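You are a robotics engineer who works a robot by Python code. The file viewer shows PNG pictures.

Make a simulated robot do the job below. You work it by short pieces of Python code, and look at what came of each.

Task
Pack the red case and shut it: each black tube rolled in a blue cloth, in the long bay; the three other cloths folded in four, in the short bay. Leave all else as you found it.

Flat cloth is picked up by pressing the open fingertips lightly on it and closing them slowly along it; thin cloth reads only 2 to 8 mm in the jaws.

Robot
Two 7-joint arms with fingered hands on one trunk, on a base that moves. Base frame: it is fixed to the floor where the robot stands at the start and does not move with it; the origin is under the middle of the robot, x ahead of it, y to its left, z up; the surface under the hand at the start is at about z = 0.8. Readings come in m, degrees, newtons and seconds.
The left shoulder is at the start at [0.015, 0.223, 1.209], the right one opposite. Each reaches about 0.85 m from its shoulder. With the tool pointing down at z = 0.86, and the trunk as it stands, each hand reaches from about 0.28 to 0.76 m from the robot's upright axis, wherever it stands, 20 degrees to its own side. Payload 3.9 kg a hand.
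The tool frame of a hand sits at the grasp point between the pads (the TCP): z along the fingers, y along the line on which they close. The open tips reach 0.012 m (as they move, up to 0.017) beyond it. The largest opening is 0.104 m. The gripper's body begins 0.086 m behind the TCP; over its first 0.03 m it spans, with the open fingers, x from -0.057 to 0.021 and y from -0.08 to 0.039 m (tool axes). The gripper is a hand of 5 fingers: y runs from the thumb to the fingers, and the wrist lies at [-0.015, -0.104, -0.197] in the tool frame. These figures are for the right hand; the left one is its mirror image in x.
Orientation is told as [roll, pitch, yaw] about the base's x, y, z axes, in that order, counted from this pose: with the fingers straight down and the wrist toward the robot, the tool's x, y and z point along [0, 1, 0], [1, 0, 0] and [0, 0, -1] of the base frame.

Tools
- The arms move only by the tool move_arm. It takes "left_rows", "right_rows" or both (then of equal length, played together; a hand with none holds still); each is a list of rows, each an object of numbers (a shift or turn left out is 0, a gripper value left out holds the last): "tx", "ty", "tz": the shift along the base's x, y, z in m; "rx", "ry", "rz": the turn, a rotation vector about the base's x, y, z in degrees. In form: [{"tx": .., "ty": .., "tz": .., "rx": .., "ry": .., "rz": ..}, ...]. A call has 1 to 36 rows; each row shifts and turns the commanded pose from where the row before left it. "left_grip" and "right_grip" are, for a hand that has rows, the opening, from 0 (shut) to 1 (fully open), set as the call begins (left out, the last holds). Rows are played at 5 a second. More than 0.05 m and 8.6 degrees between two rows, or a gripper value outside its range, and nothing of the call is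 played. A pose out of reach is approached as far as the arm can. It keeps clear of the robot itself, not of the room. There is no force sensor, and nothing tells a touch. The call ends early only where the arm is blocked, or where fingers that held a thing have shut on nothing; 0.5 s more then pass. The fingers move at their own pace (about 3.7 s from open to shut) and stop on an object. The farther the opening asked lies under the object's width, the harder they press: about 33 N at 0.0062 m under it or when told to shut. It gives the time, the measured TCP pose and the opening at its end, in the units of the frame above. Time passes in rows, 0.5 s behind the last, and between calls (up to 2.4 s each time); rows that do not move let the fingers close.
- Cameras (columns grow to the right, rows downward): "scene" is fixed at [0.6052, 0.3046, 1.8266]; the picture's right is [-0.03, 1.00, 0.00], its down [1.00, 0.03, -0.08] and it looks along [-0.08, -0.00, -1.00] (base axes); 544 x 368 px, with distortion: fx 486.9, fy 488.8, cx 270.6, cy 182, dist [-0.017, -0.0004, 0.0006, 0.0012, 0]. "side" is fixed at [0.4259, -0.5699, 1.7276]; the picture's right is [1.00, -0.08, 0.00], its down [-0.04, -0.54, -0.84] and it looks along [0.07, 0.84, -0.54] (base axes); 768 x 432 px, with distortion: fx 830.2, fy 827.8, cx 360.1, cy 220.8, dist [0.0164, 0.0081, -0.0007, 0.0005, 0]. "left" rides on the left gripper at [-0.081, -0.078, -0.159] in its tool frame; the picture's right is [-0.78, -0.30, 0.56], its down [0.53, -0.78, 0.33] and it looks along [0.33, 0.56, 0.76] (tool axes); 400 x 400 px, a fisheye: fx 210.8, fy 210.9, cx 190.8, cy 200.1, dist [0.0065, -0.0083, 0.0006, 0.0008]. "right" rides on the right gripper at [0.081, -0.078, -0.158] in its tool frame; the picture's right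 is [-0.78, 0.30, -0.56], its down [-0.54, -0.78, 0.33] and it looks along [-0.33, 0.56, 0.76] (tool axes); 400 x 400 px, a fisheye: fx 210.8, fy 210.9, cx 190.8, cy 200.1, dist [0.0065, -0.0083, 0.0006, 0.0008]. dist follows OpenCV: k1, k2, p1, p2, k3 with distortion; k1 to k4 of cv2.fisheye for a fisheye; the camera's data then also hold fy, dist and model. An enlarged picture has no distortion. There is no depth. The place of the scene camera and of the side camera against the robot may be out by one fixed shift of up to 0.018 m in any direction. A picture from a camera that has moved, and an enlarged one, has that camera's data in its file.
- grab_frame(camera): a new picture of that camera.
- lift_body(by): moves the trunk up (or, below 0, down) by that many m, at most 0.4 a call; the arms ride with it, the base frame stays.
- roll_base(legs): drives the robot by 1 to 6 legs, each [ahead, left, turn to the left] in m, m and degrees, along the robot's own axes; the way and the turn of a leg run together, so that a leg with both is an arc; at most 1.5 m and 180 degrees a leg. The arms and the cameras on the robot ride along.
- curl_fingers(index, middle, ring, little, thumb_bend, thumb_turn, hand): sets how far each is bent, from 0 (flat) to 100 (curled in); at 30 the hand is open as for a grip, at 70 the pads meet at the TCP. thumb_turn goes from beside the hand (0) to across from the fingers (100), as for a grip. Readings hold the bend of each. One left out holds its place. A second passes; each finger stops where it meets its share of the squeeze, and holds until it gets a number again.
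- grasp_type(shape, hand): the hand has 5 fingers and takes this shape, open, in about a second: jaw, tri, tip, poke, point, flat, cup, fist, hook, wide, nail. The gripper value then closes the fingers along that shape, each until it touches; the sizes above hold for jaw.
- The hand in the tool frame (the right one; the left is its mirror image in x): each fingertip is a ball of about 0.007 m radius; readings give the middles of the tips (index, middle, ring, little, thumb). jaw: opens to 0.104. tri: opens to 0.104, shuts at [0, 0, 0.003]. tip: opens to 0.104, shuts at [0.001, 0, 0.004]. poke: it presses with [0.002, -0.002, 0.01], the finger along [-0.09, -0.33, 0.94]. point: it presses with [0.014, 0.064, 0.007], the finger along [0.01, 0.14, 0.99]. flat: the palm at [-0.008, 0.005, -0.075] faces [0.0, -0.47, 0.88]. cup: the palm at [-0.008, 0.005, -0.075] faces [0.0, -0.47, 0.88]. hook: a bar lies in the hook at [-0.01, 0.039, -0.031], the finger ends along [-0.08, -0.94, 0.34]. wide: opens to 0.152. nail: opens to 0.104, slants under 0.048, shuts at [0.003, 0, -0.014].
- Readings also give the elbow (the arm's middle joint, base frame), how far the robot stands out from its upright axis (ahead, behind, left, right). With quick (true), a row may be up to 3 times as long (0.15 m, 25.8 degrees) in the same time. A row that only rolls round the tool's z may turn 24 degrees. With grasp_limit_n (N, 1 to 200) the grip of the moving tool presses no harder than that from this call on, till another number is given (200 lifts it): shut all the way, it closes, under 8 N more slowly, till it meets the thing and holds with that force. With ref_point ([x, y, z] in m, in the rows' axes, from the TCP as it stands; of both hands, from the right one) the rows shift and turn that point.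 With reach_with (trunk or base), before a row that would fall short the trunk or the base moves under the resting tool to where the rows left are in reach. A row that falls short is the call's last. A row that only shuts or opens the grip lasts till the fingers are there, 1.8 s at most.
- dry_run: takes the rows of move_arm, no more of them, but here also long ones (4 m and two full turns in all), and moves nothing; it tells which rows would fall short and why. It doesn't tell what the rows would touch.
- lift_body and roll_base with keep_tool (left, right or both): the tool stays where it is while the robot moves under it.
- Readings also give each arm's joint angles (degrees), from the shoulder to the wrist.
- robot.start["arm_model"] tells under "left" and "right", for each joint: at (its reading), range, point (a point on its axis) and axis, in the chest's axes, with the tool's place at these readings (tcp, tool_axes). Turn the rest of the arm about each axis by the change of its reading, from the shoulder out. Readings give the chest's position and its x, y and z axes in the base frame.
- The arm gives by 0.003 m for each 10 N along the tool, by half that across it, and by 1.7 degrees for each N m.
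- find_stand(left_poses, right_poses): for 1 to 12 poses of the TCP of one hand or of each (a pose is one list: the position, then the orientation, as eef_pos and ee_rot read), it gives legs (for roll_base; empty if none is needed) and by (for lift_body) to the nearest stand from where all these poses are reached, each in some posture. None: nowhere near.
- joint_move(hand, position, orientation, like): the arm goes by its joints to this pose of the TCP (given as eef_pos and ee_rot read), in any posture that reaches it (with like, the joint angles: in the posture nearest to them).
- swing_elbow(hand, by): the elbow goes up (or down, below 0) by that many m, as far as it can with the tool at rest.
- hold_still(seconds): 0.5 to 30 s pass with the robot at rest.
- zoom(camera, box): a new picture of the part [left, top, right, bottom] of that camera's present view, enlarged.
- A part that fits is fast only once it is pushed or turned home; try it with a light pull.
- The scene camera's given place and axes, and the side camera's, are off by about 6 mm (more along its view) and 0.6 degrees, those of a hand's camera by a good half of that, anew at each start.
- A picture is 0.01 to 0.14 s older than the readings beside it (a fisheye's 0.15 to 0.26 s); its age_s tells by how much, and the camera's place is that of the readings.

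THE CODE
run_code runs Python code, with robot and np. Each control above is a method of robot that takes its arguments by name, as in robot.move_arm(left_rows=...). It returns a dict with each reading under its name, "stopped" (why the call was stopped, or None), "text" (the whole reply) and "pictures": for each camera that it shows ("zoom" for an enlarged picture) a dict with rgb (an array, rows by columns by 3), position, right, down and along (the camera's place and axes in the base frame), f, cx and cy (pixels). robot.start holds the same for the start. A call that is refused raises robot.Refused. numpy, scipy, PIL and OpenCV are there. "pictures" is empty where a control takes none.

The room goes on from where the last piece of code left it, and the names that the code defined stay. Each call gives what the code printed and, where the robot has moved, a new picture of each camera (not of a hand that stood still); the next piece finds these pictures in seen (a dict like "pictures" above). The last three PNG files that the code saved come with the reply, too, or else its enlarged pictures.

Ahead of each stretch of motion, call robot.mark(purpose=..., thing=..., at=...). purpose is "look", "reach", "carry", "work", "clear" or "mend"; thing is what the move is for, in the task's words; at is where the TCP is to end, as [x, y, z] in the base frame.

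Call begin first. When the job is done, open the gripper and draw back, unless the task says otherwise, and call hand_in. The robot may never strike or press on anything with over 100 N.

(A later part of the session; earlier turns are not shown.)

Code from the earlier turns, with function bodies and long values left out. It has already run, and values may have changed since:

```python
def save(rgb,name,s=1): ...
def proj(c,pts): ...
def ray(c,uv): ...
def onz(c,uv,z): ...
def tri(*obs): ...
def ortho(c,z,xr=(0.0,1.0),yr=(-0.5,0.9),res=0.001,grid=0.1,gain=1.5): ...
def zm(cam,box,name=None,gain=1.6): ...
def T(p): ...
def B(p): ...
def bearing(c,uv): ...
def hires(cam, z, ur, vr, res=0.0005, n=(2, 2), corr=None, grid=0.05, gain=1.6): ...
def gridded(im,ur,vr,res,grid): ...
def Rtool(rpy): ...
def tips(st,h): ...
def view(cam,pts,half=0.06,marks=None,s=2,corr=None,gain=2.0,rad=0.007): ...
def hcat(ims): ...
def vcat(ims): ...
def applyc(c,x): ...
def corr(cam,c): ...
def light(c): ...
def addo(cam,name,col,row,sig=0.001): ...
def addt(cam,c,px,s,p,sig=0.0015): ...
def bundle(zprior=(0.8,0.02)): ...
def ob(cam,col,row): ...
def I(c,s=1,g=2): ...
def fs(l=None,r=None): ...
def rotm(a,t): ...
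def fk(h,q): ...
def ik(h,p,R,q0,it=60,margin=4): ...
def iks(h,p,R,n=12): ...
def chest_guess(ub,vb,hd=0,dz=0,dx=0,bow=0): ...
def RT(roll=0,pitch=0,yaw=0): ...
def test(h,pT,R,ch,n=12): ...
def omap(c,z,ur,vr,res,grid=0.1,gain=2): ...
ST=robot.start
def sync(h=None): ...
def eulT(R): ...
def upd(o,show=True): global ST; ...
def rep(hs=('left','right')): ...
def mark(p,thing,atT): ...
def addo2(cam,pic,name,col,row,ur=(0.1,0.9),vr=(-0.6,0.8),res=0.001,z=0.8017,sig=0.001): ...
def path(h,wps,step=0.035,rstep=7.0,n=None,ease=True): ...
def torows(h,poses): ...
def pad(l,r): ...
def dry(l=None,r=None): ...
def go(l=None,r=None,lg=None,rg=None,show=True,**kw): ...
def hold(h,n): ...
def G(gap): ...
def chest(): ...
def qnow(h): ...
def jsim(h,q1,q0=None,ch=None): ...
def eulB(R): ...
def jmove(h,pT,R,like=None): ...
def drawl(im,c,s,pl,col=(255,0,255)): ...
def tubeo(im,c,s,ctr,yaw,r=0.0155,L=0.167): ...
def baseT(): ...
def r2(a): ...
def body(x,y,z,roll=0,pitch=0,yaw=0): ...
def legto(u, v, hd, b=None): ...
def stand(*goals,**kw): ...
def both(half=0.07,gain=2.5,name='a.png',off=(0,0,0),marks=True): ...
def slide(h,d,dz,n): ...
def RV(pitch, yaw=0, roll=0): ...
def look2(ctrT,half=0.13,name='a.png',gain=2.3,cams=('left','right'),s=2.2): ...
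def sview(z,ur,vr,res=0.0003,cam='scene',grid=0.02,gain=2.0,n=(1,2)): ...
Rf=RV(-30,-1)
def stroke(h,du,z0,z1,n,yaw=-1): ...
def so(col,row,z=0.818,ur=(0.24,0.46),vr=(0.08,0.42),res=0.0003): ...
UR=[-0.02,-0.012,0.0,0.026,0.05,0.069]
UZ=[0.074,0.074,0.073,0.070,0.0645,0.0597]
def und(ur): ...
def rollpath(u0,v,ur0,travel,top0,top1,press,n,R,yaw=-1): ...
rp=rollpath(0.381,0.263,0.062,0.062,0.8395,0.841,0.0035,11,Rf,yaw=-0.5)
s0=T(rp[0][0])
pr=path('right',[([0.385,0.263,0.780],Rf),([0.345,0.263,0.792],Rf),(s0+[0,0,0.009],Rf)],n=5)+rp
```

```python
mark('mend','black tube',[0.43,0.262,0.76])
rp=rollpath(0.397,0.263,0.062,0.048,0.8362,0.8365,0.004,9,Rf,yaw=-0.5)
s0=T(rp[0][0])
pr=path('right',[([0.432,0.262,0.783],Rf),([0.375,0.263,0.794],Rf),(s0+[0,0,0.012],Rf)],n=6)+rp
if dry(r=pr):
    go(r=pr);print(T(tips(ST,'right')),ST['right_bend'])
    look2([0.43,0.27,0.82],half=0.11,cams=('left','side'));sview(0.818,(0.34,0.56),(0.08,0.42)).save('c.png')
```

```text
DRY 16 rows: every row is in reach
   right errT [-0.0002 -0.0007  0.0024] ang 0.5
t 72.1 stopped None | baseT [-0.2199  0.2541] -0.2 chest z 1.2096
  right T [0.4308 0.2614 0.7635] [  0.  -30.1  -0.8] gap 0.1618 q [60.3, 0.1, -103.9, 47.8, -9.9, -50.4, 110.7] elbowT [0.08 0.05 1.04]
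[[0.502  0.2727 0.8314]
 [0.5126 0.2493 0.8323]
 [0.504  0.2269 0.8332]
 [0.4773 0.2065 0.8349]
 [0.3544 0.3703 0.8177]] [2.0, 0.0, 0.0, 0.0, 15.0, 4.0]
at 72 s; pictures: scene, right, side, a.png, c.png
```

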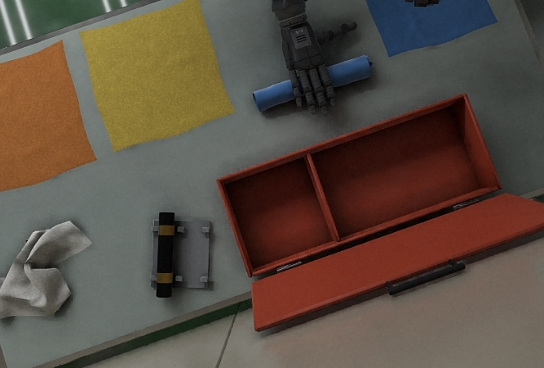

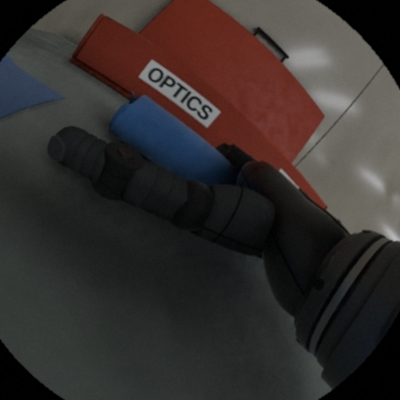

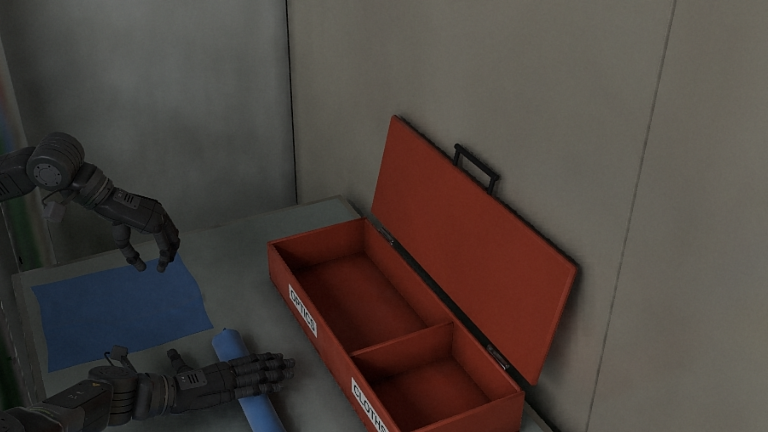

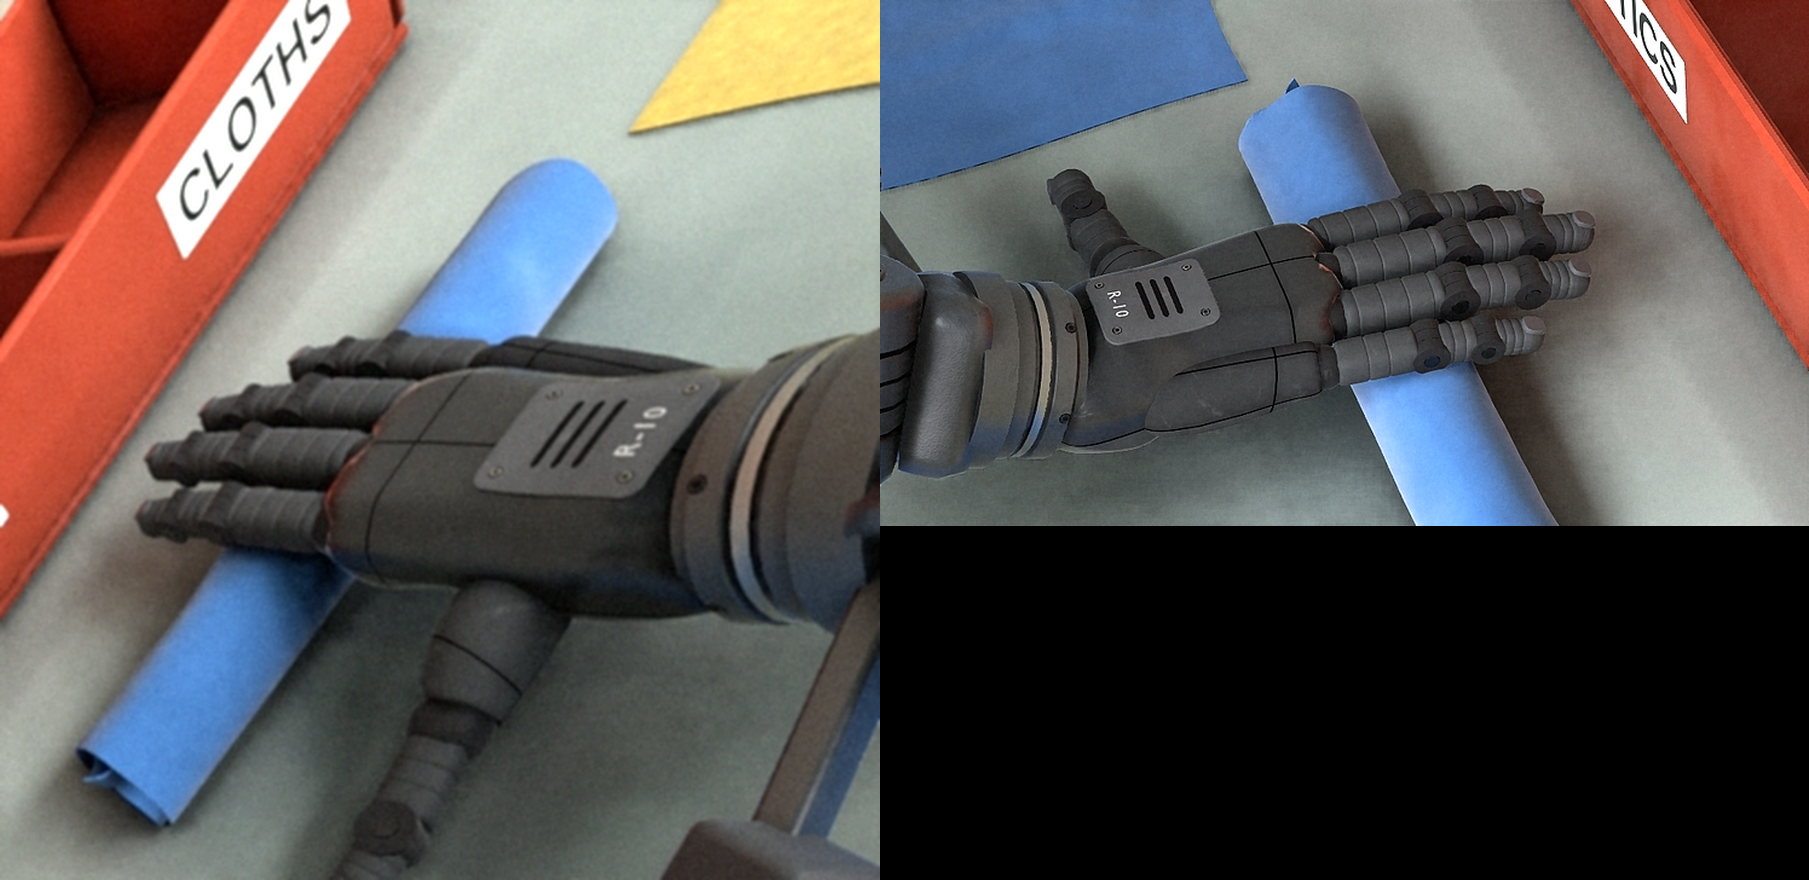

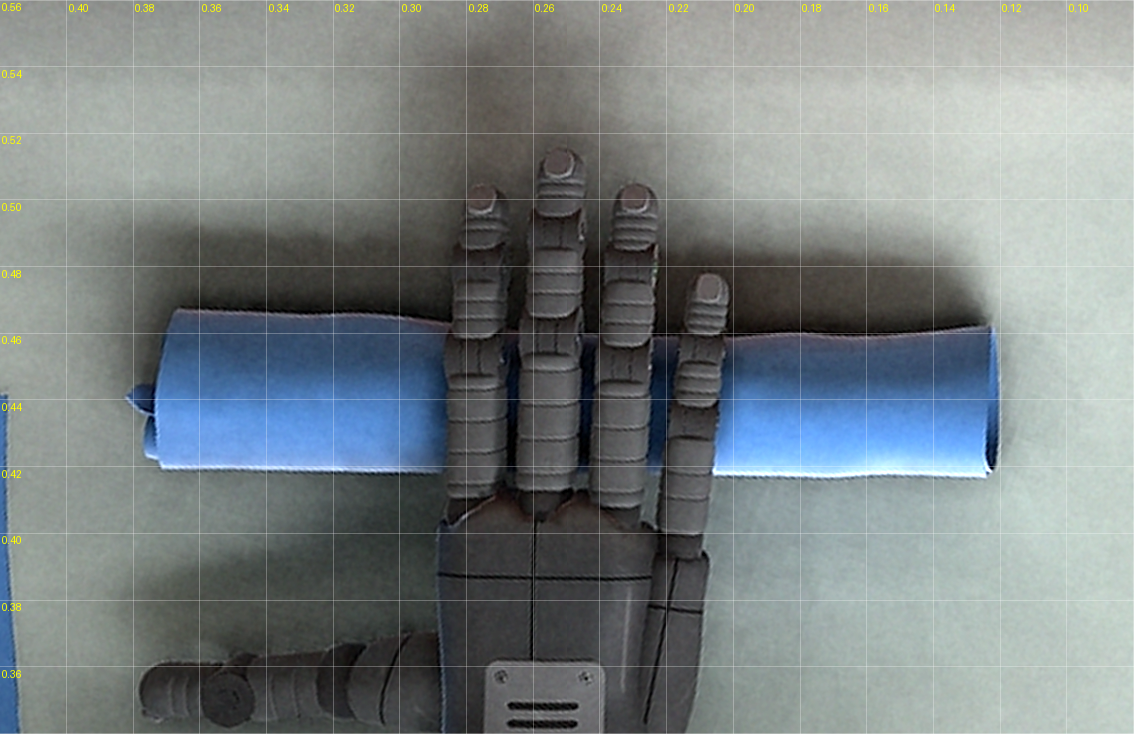

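```python
mark('reach','black tube rolled in a blue cloth',[0.44,0.25,0.821])
pr=path('right',[([0.428,0.261,0.79],Rf),([0.38,0.18,0.86],RV(-25,5)),([0.30,0.0,0.95],RV(-10,25))],n=12)
Rl=RV(-10,-1)
pl=hold('left',5)+path('left',[([0.42,0.32,0.91],RV(-10,-8)),([0.44,0.248,0.875],Rl)],n=9)
if dry(pl,pr):
    go(pl,pr,lg=G(0.062))
    upd(robot.grasp_type(shape='jaw',hand='right'),False)
    look2([0.44,0.25,0.82],half=0.13,cams=('left','right'));sview(0.818,(0.34,0.56),(0.08,0.42)).save('c.png')
```

```text
DRY 14 rows: every row is in reach
   left errT [-0.0001 -0.0006  0.0002] ang 0.3
   right errT [-0.0001 -0.0012 -0.0003] ang 0.3
t 76.1 stopped None | baseT [-0.22    0.2541] -0.2 chest z 1.2097
  left T [0.4399 0.2474 0.8752] [  0.4 -10.2  -1.2] gap 0.0612 q [52.2, -1.5, -45.1, 60.3, 2.2, -63.9, 43.4] elbowT [0.06 0.45 1.01]
  right T [ 0.2999 -0.0012  0.9497] [-4.  -9.2 25.3] gap 0.1618 q [105.4, 60.2, -123.4, 109.4, 51.3, -30.5, 47.6] elbowT [-0.03 -0.25  1.24]
at 77 s; pictures: scene, right, left, side, a.png, c.png
```

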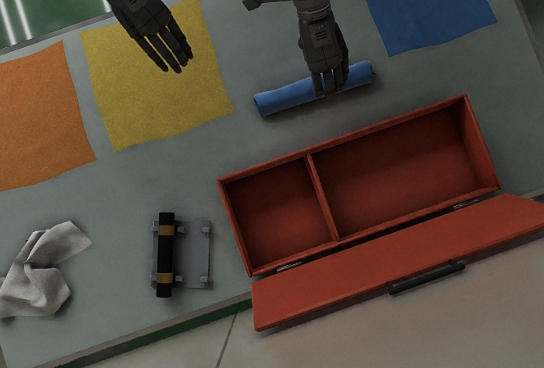

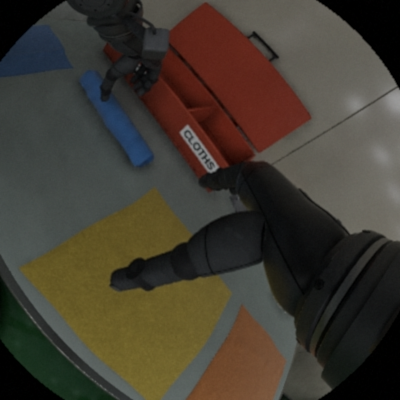

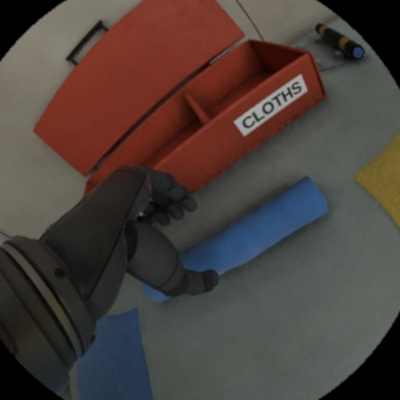

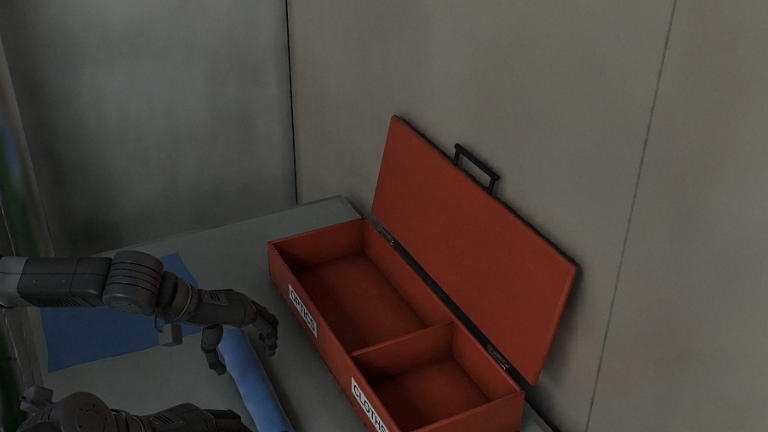

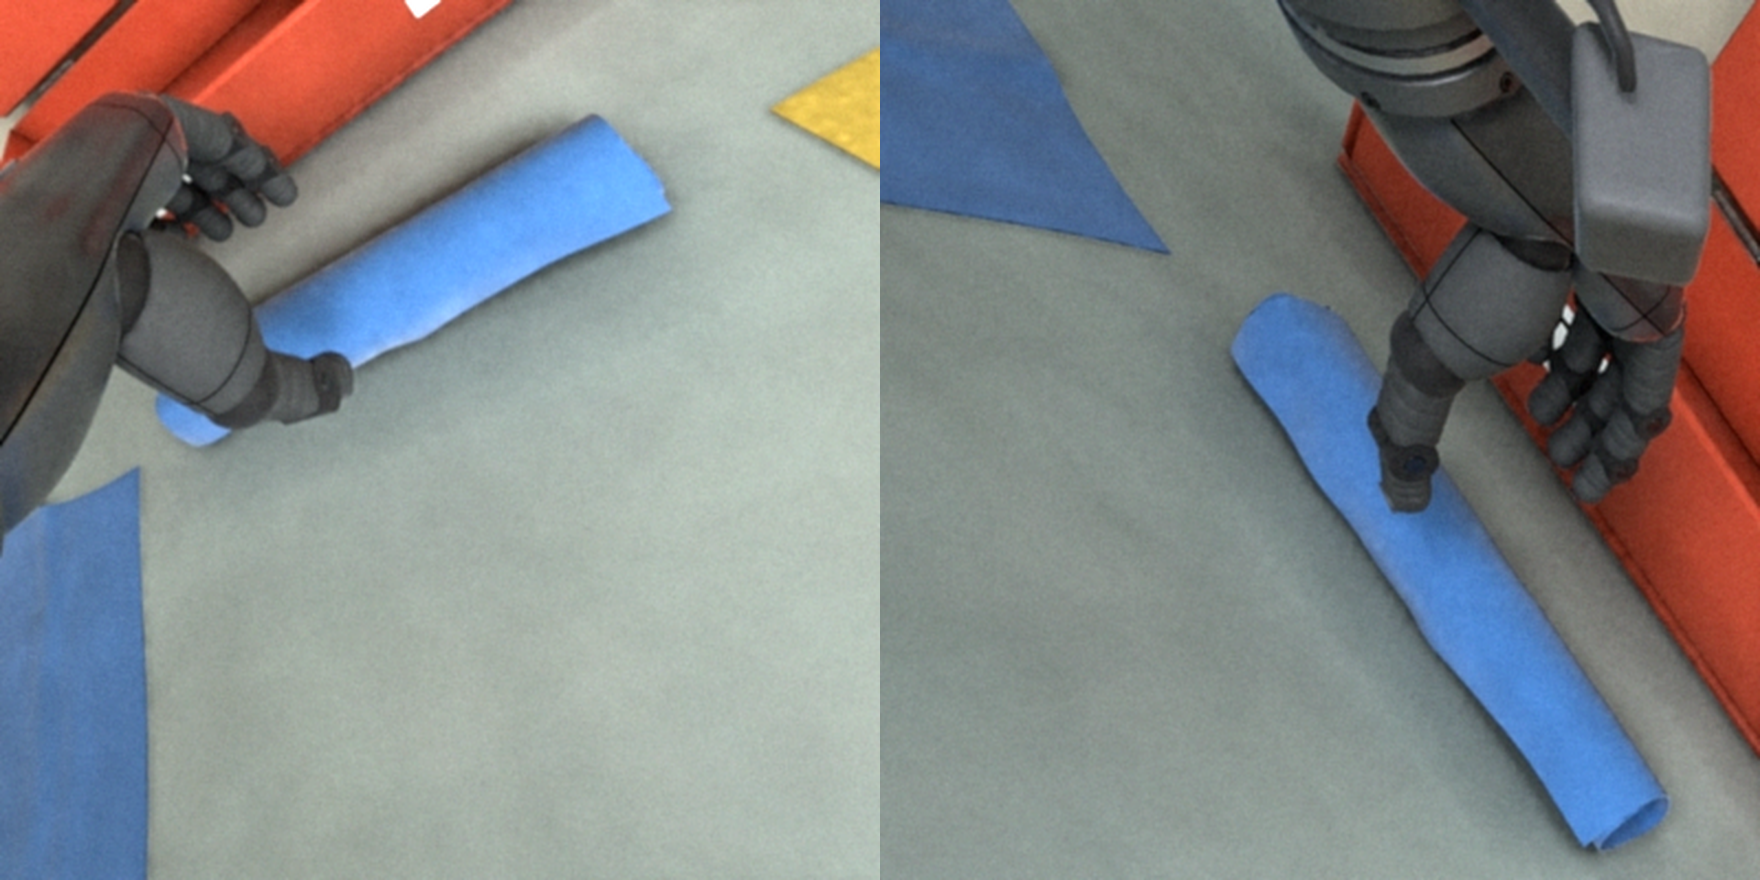

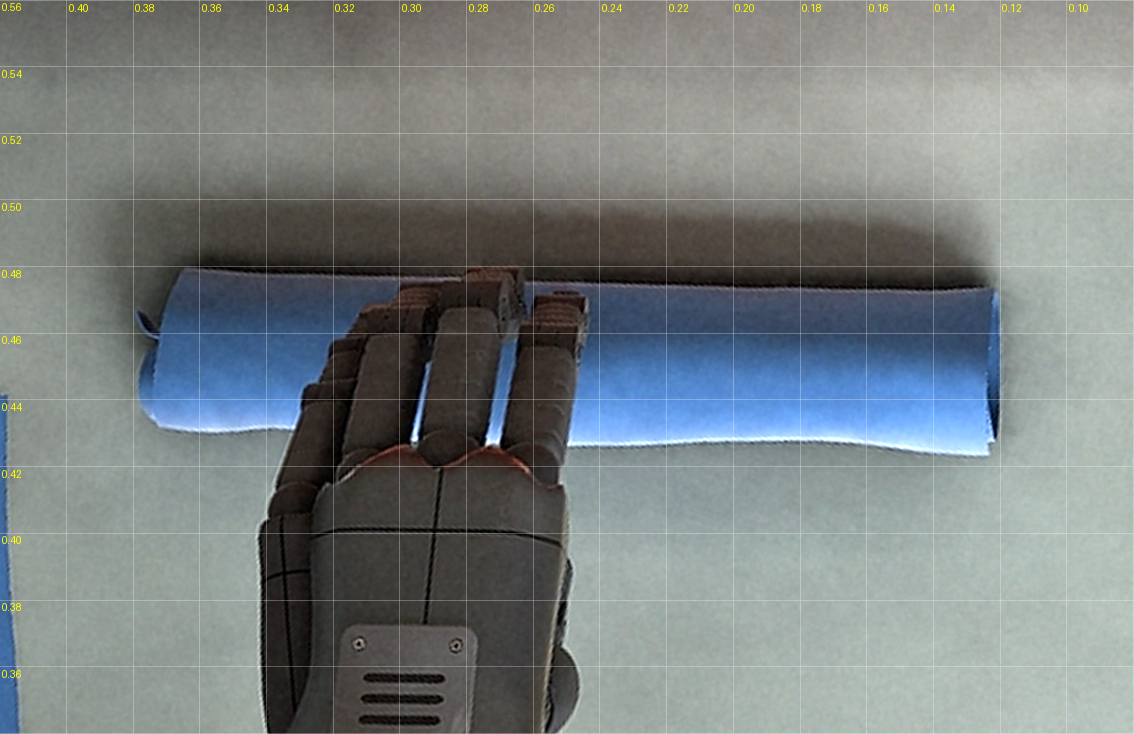

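```python
pl=path('left',[([0.451,0.248,0.855],Rl),([0.452,0.248,0.821],Rl)],step=0.018)
if dry(pl):
    go(pl,lg=G(0.066))
    go(hold('left',1),lg=0,grasp_limit_n=18);go(hold('left',1));print(ST['left_fingertips'])
    if 0.026<ST['left_finger_gap']<0.045:
        mark('carry','black tube rolled in a blue cloth',[0.705,0.35,0.83])
        go(path('left',[([0.448,0.252,0.86],Rl),([0.44,0.28,0.915],Rl)],step=0.025))
    p=T(np.array(ST['left_eef_pos']));look2(p,half=0.13,cams=('left','right'));look2(p,half=0.14,cams=('side','scene'),name='c.png')
```

```text
DRY 4 rows: every row is in reach
   left errT [-0.0002 -0.0014  0.0001] ang 0.3
t 78.4 stopped None | baseT [-0.22    0.2541] -0.2 chest z 1.2096
  left T [0.4518 0.2466 0.8211] [  0.4 -10.2  -1.2] gap 0.0649 q [55.9, -1.3, -57.7, 47.6, 7.4, -52.7, 52.3] elbowT [0.07 0.45 1.03]
   left errT [-0.0007 -0.0014  0.0011] ang 0.4
t 81.4 stopped None | baseT [-0.22    0.2541] -0.2 chest z 1.2097
  left T [0.4513 0.2466 0.8221] [  0.5 -10.1  -1.3] gap 0.019 q [56.0, -1.3, -57.6, 47.7, 7.6, -52.8, 52.1] elbowT [0.07 0.45 1.03]
   left errT [-0.0006 -0.0012  0.0013] ang 0.4
t 82.1 stopped None | baseT [-0.22    0.2541] -0.2 chest z 1.2096
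  left T [0.4514 0.2468 0.8223] [  0.4 -10.2  -1.3] gap 0.0167 q [56.0, -1.2, -57.6, 47.7, 7.6, -52.8, 52.0] elbowT [0.07 0.45 1.03]
[[-0.006, 0.0148, 0.0052], [0.0123, 0.0115, 0.005], [0.0281, 0.0102, 0.001], [0.042, 0.005, -0.0111], [-0.0017, -0.0334, 0.005]]
at 84 s; pictures: scene, right, left, side, a.png, c.png
```

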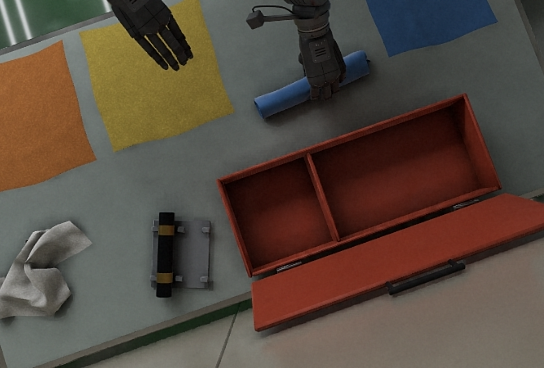

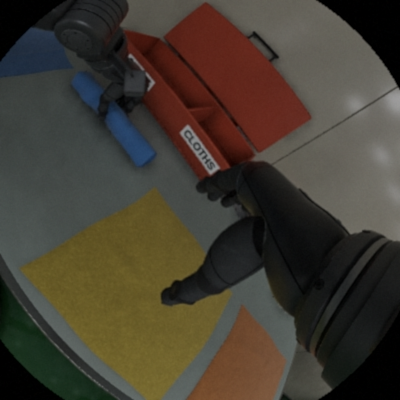

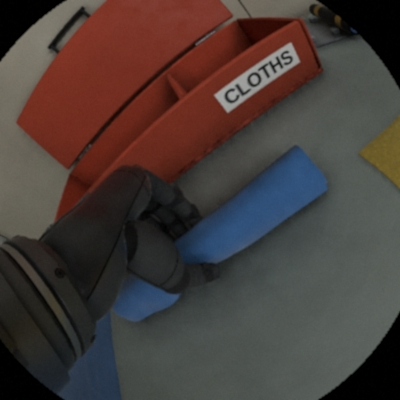

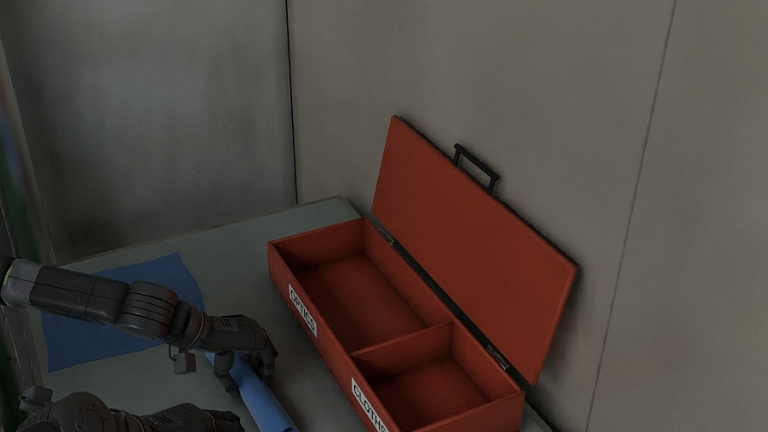

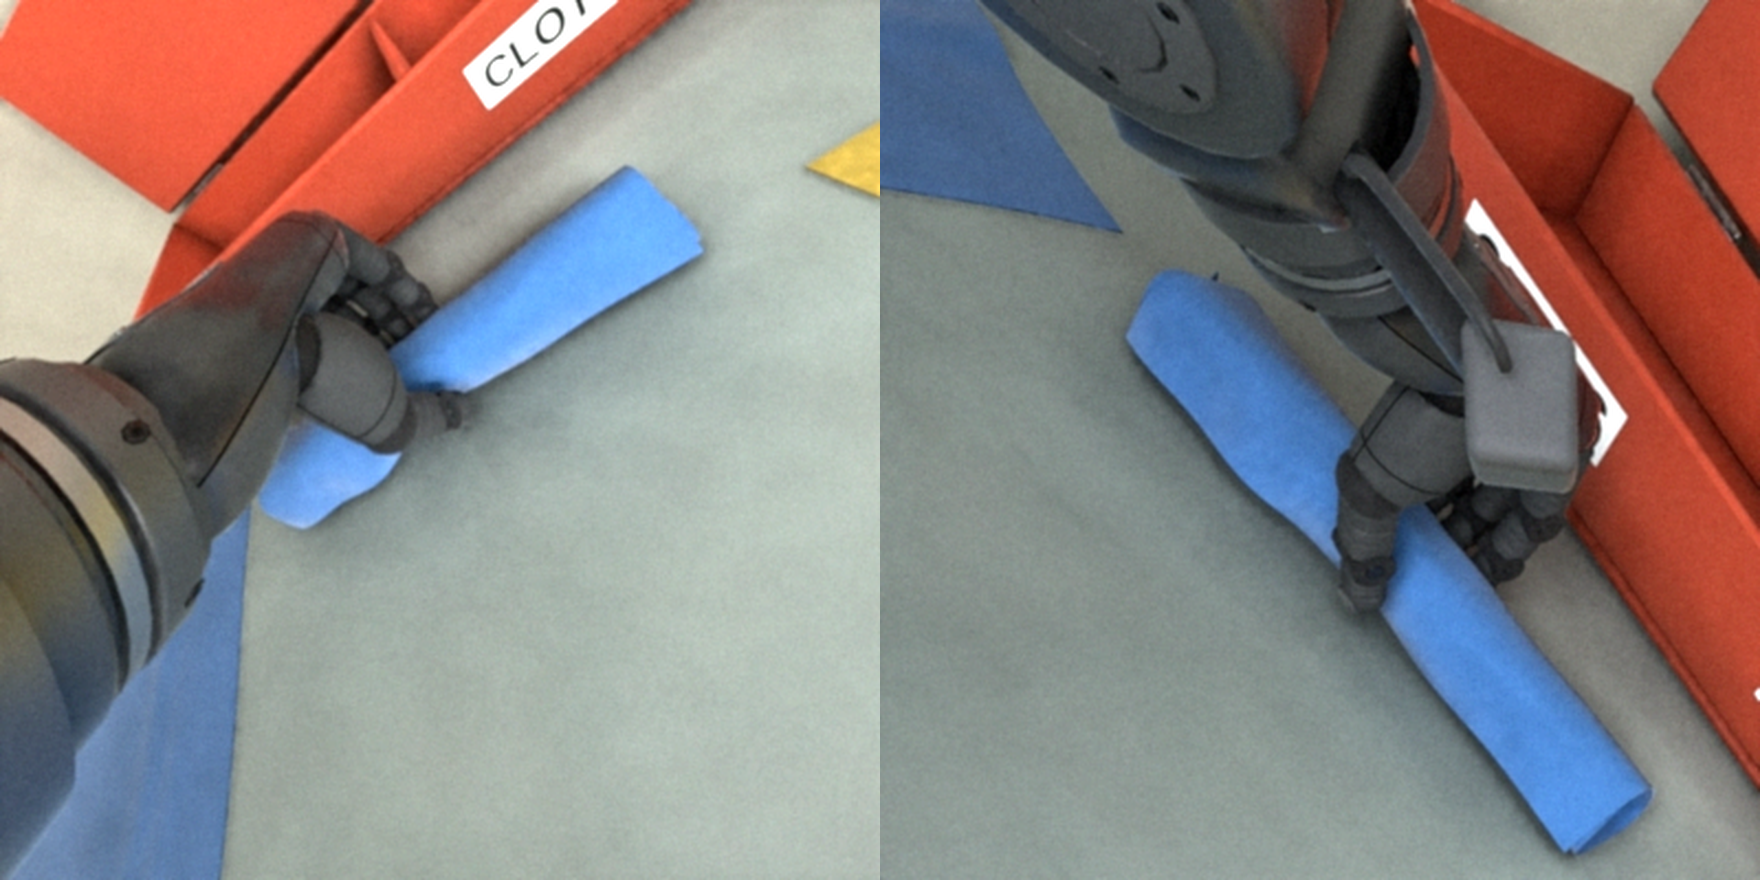

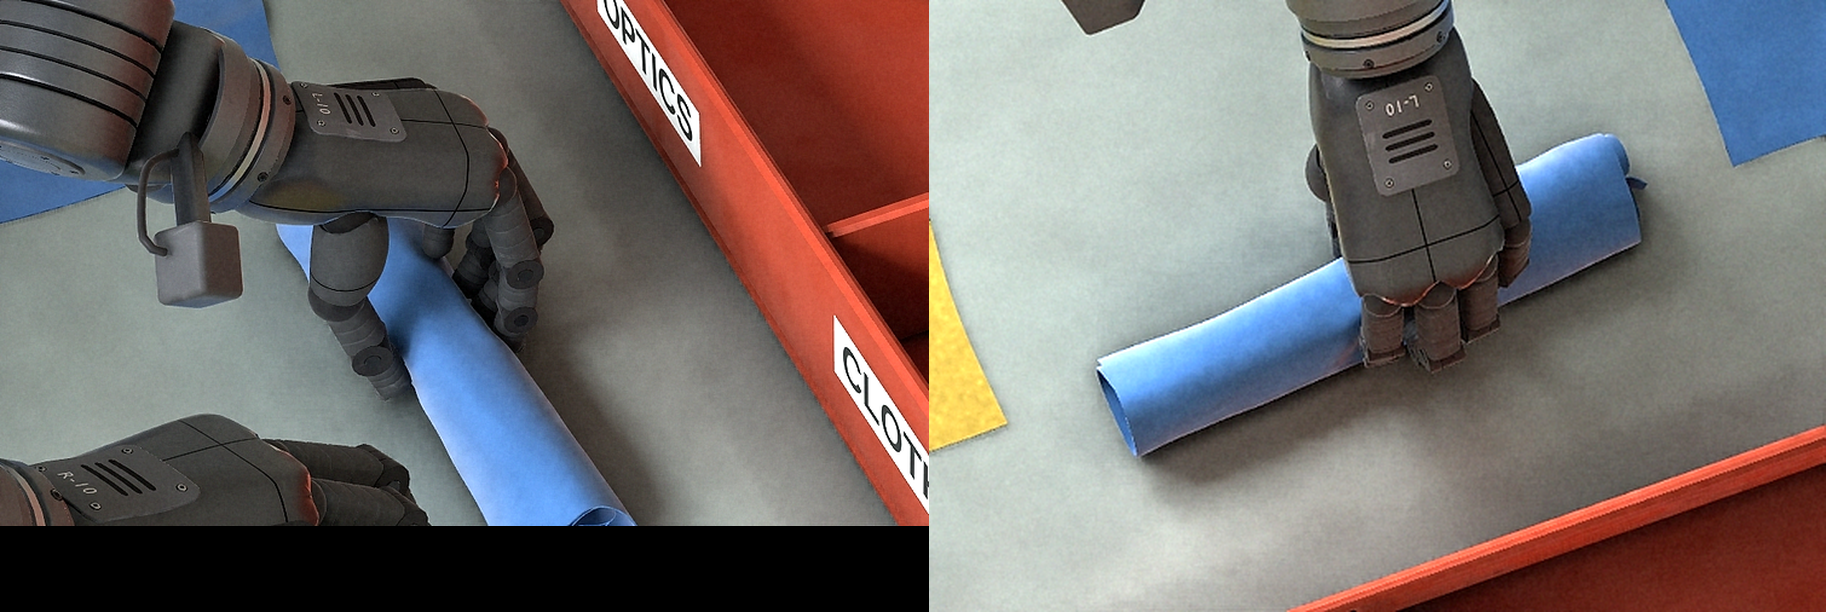

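```python
mark('carry','black tube rolled in a blue cloth',[0.705,0.35,0.83])
go(path('left',[([0.452,0.248,0.845],Rl),([0.447,0.26,0.88],Rl),([0.44,0.28,0.925],Rl)],step=0.02));print(ST['left_fingertips'])
p=T(np.array(ST['left_eef_pos']));look2(p,half=0.14,cams=('side','right'),s=2.2);sview(p[2],(0.34,0.56),(0.12,0.46)).save('c.png')
```

```text
left errT [-0.0005 -0.0003  0.0005] ang 0.3
t 85.9 stopped None | baseT [-0.22    0.2541] -0.2 chest z 1.2096
  left T [0.4395 0.2797 0.9255] [  0.4 -10.2  -1.2] gap 0.0156 q [58.4, 7.5, -52.5, 69.4, 13.6, -69.9, 46.4] elbowT [0.08 0.5  1.04]
[[-0.0071, 0.0138, 0.0047], [0.0123, 0.0115, 0.005], [0.0281, 0.0102, 0.001], [0.0424, 0.0046, -0.0115], [-0.0031, -0.0337, 0.0046]]
at 88 s; pictures: scene, left, side, a.png, c.png
```

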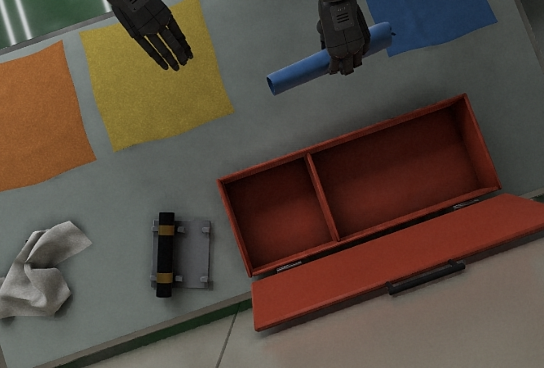

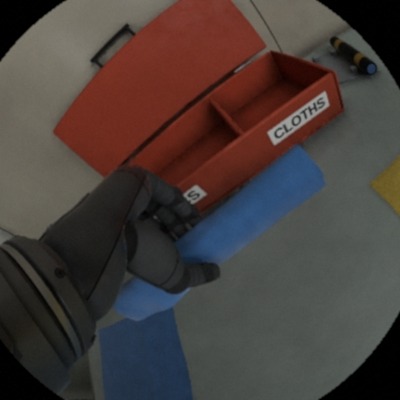

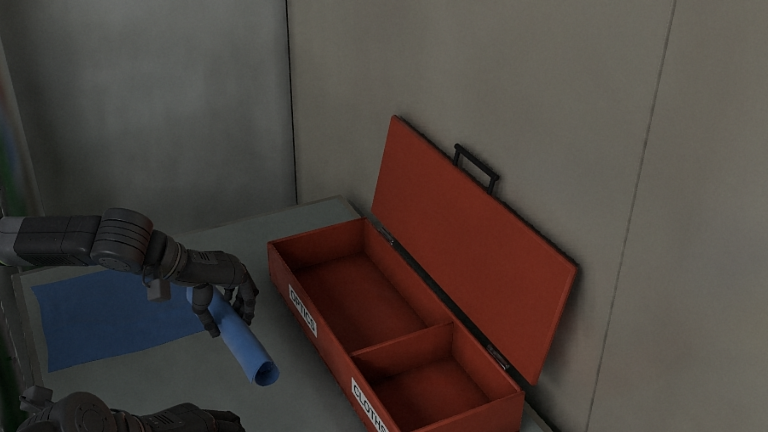

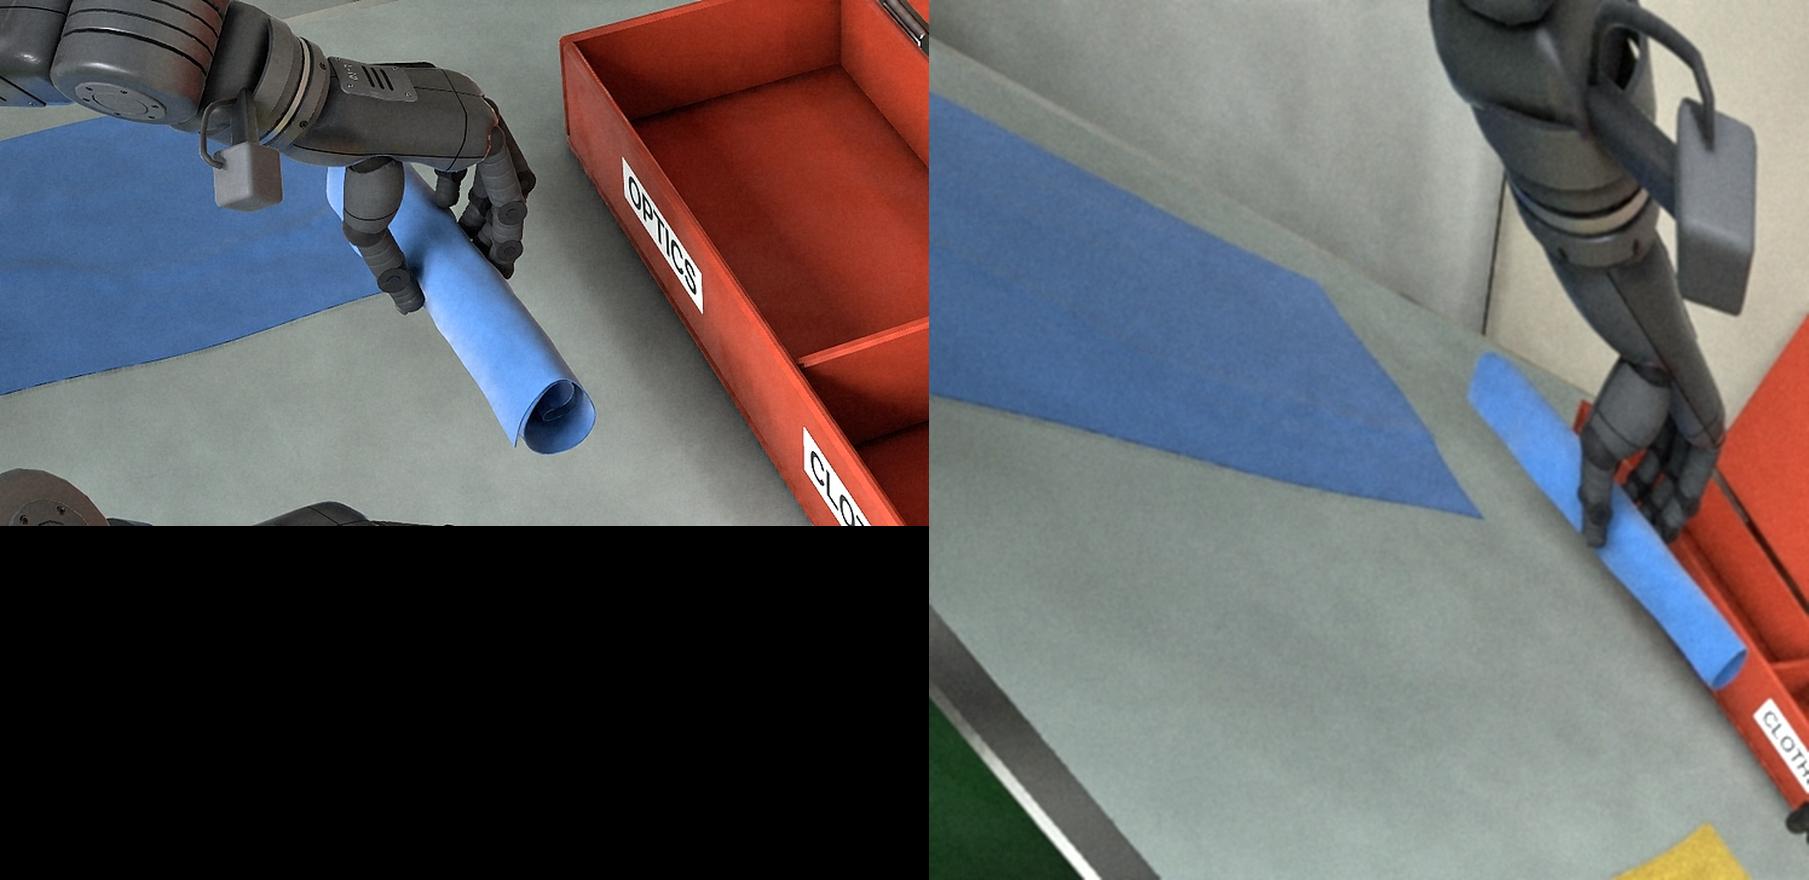

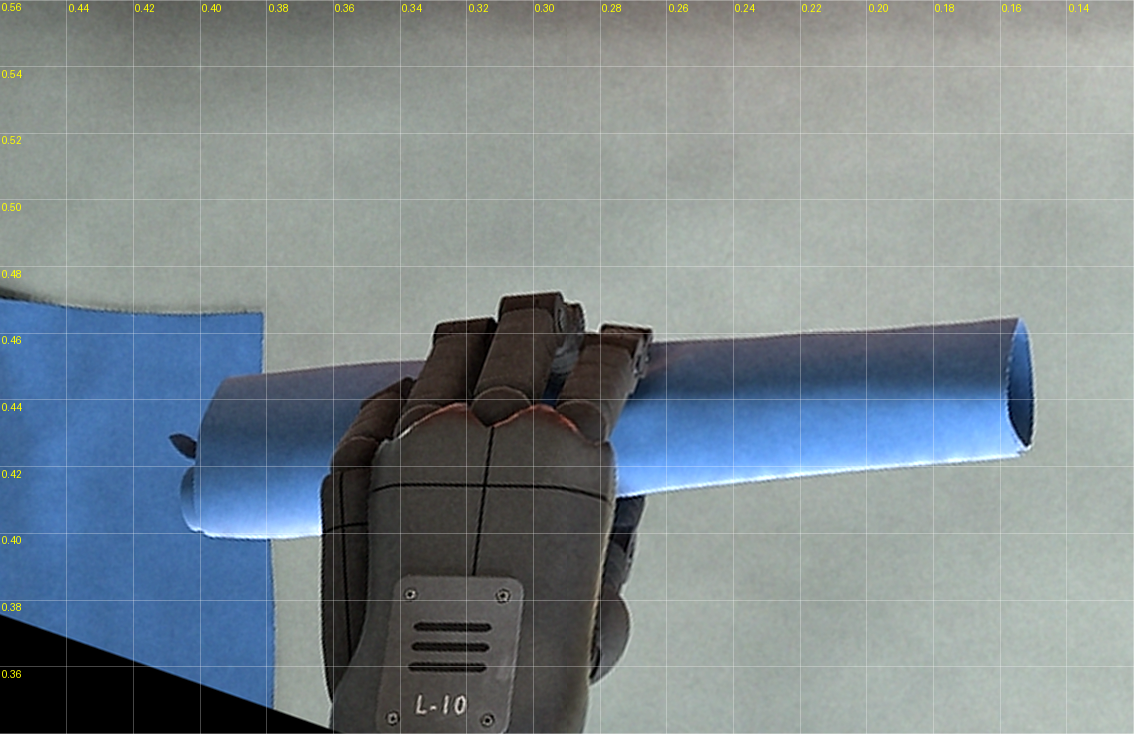

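```python
stand((-0.02,0.22,0))
Rb=RV(-22,-6.5)
pl=path('left',[([0.69,0.335,0.925],RV(-18,-6.5)),([0.703,0.35,0.895],Rb)],step=0.025)
if dry(pl+[(B([0.703,0.35,0.86]),Rb),(B([0.703,0.35,0.833]),Rb)]):
    go(pl)
p=T(np.array(ST['left_eef_pos']));look2(p,half=0.14,cams=('side','left'),s=2.2);sview(0.885,(0.55,0.80),(0.15,0.55),res=0.00035).save('c.png')
```

```text
t 97.9 stopped None | baseT [-0.0169  0.2187] -0.3 chest z 1.2096
  left T [0.6389 0.2467 0.9252] [  0.4 -10.2  -0.9] gap 0.0156 q [58.4, 7.5, -52.6, 69.4, 13.6, -69.9, 46.4] elbowT [0.28 0.47 1.04]
  right T [ 0.5003 -0.0338  0.9491] [-4.  -9.2 25.5] gap 0.0966 q [105.3, 60.2, -123.3, 109.5, 51.0, -30.6, 47.8] elbowT [ 0.17 -0.28  1.24]
DRY 9 rows: every row is in reach
   left errT [-0.0005  0.0001 -0.0003] ang 0.2
t 100.3 stopped None | baseT [-0.0169  0.2187] -0.3 chest z 1.2097
  left T [0.7025 0.3501 0.8947] [  2.8 -22.   -7.1] gap 0.0156 q [54.8, 16.6, -49.4, 61.3, 13.2, -42.9, 36.6] elbowT [0.26 0.52 1.03]
at 102 s; pictures: scene, right, left, side, a.png, c.png
```

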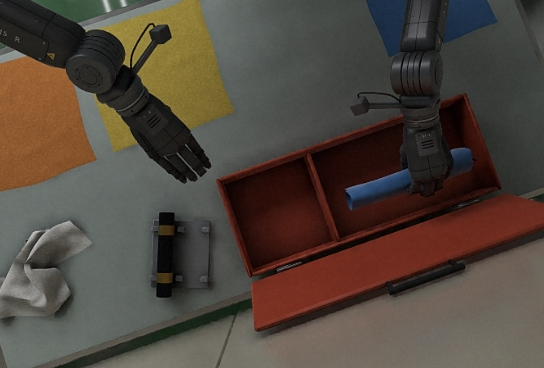

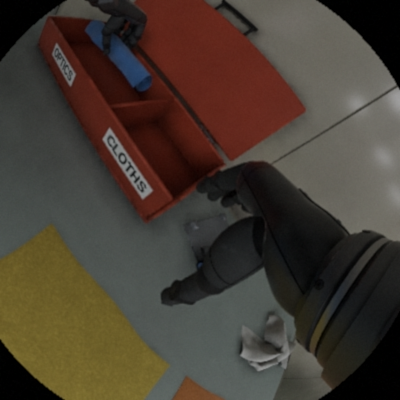

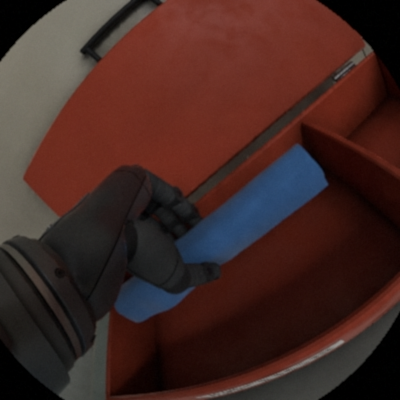

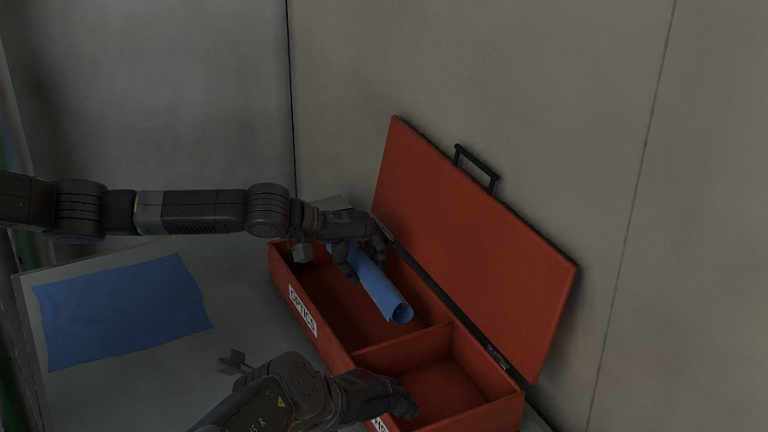

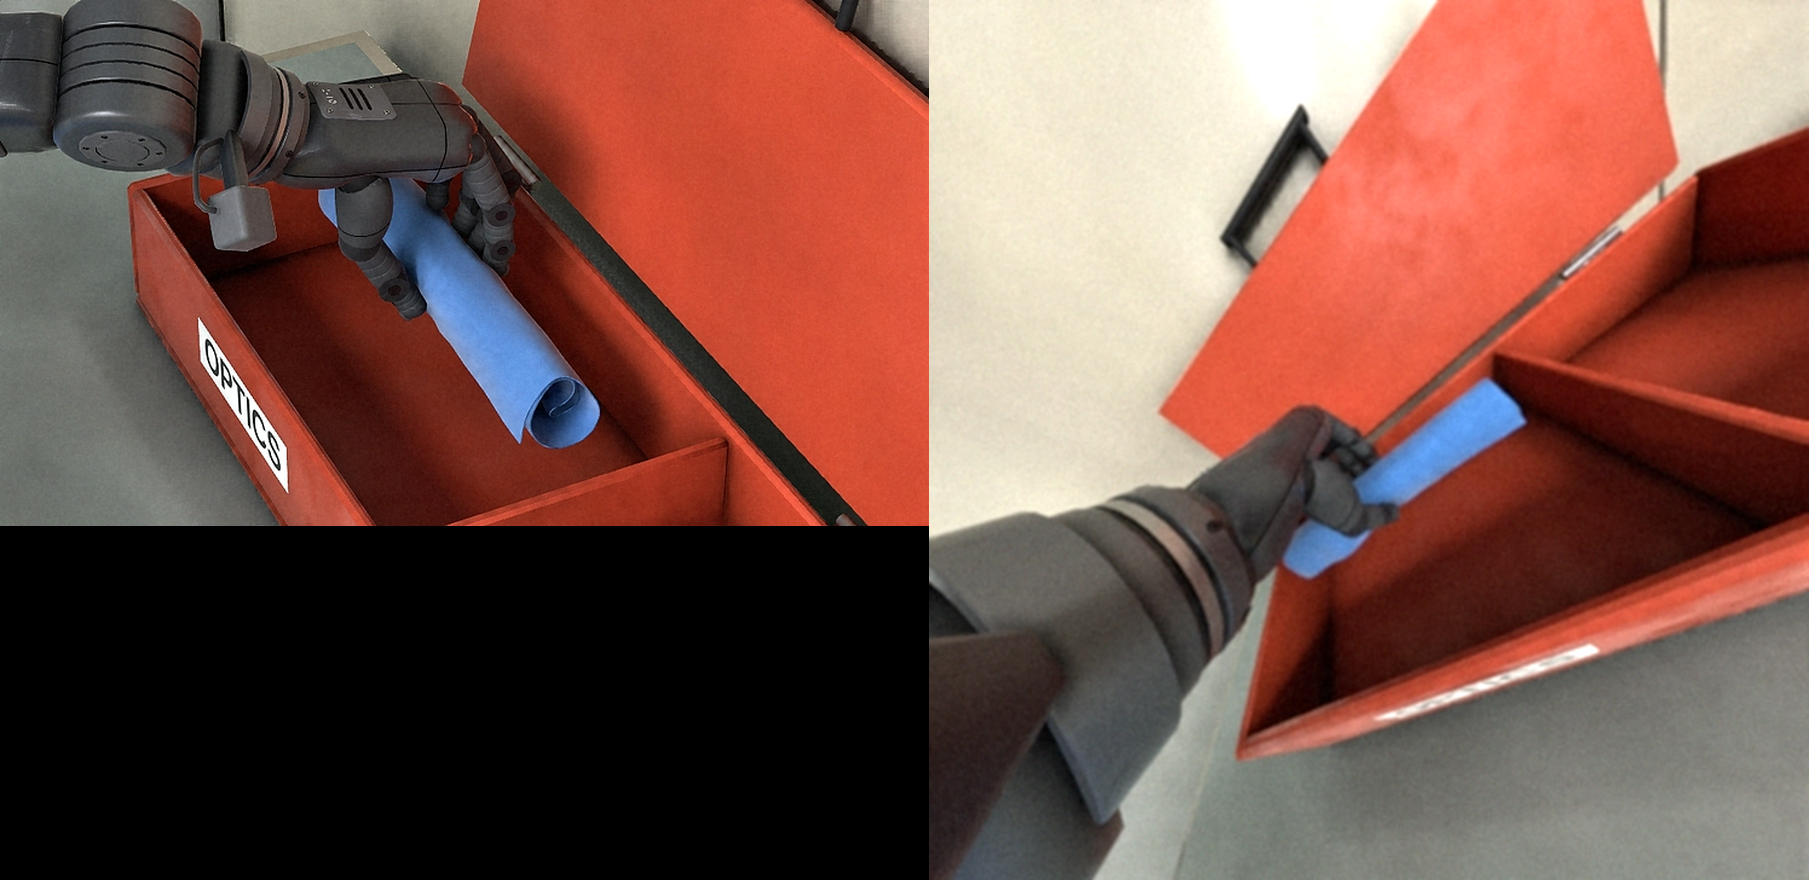

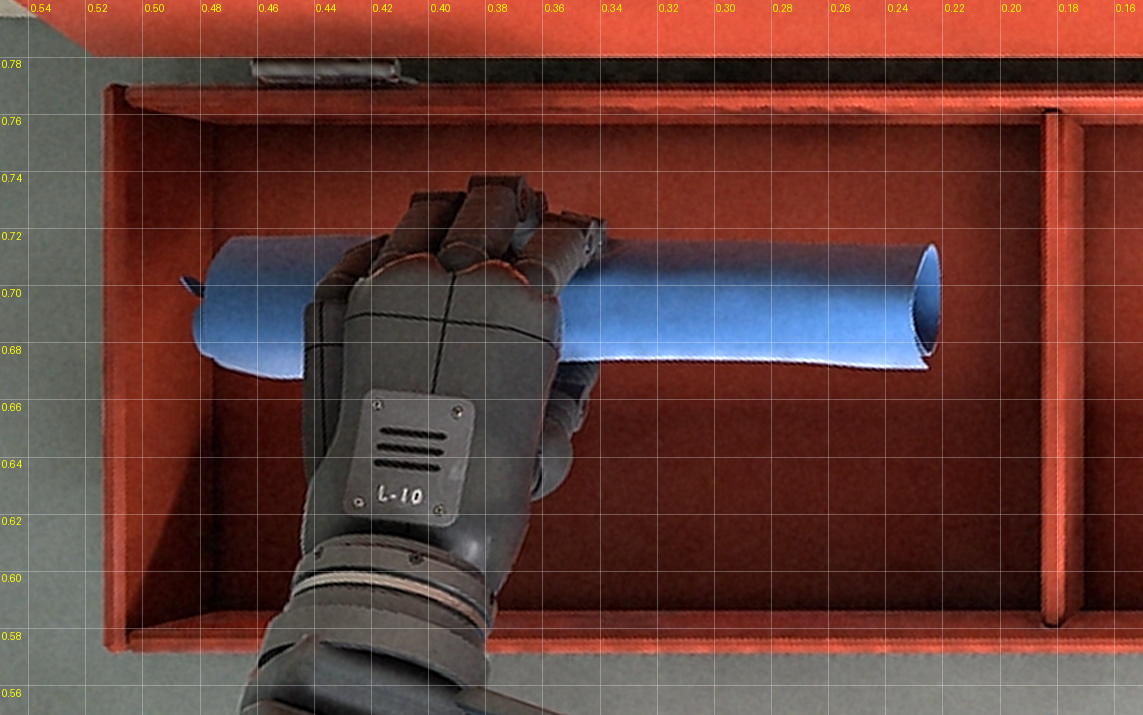

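```python
Rb=RV(-20,-6.3)
pl=path('left',[([0.711,0.347,0.865],Rb),([0.711,0.346,0.840],Rb)],step=0.018)+[(B([0.711,0.346,0.835]),Rb)]
go(pl)
mark('clear','black tube rolled in a blue cloth',[0.62,0.40,0.98])
go(hold('left',1),lg=G(0.056));print(ST['left_fingertips'])
pl=path('left',[([0.706,0.346,0.875],Rb),([0.69,0.35,0.925],Rb),([0.56,0.42,0.99],RV(-8,-12))],step=0.03)
if dry(pl): go(pl)
look2([0.70,0.35,0.83],half=0.15,cams=('side','left'),s=2.2);sview(0.83,(0.55,0.80),(0.15,0.55),res=0.00035).save('c.png')
```

```text
left errT [-0.0002  0.0001 -0.0002] ang 0.3
t 105.3 stopped None | baseT [-0.0169  0.2187] -0.3 chest z 1.2096
  left T [0.7108 0.3461 0.8348] [  2.5 -19.9  -7. ] gap 0.0156 q [54.5, 11.2, -49.9, 47.0, 12.5, -33.8, 35.3] elbowT [0.27 0.49 1.03]
   left errT [-0.0003  0.0001  0.0005] ang 0.3
t 106.6 stopped None | baseT [-0.0169  0.2187] -0.3 chest z 1.2097
  left T [0.7107 0.3461 0.8355] [  2.4 -19.9  -7. ] gap 0.0561 q [54.6, 11.2, -49.9, 47.0, 12.6, -33.9, 35.3] elbowT [0.27 0.49 1.03]
[[-0.0052, 0.0349, 0.0042], [0.011, 0.0363, 0.0037], [0.027, 0.0363, 0.0003], [0.0428, 0.0374, -0.0119], [0.0001, -0.0351, 0.0032]]
DRY 10 rows: every row is in reach
   left errT [-0.0004 -0.0002  0.0004] ang 0.2
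t 109.8 stopped None | baseT [-0.0169  0.2187] -0.3 chest z 1.2097
  left T [0.5596 0.4198 0.9904] [  1.8  -8.  -12.1] gap 0.0561 q [54.1, 40.0, -44.1, 100.2, 40.3, -74.1, 29.7] elbowT [0.22 0.64 1.06]
at 112 s; pictures: scene, left, side, a.png, c.png
```

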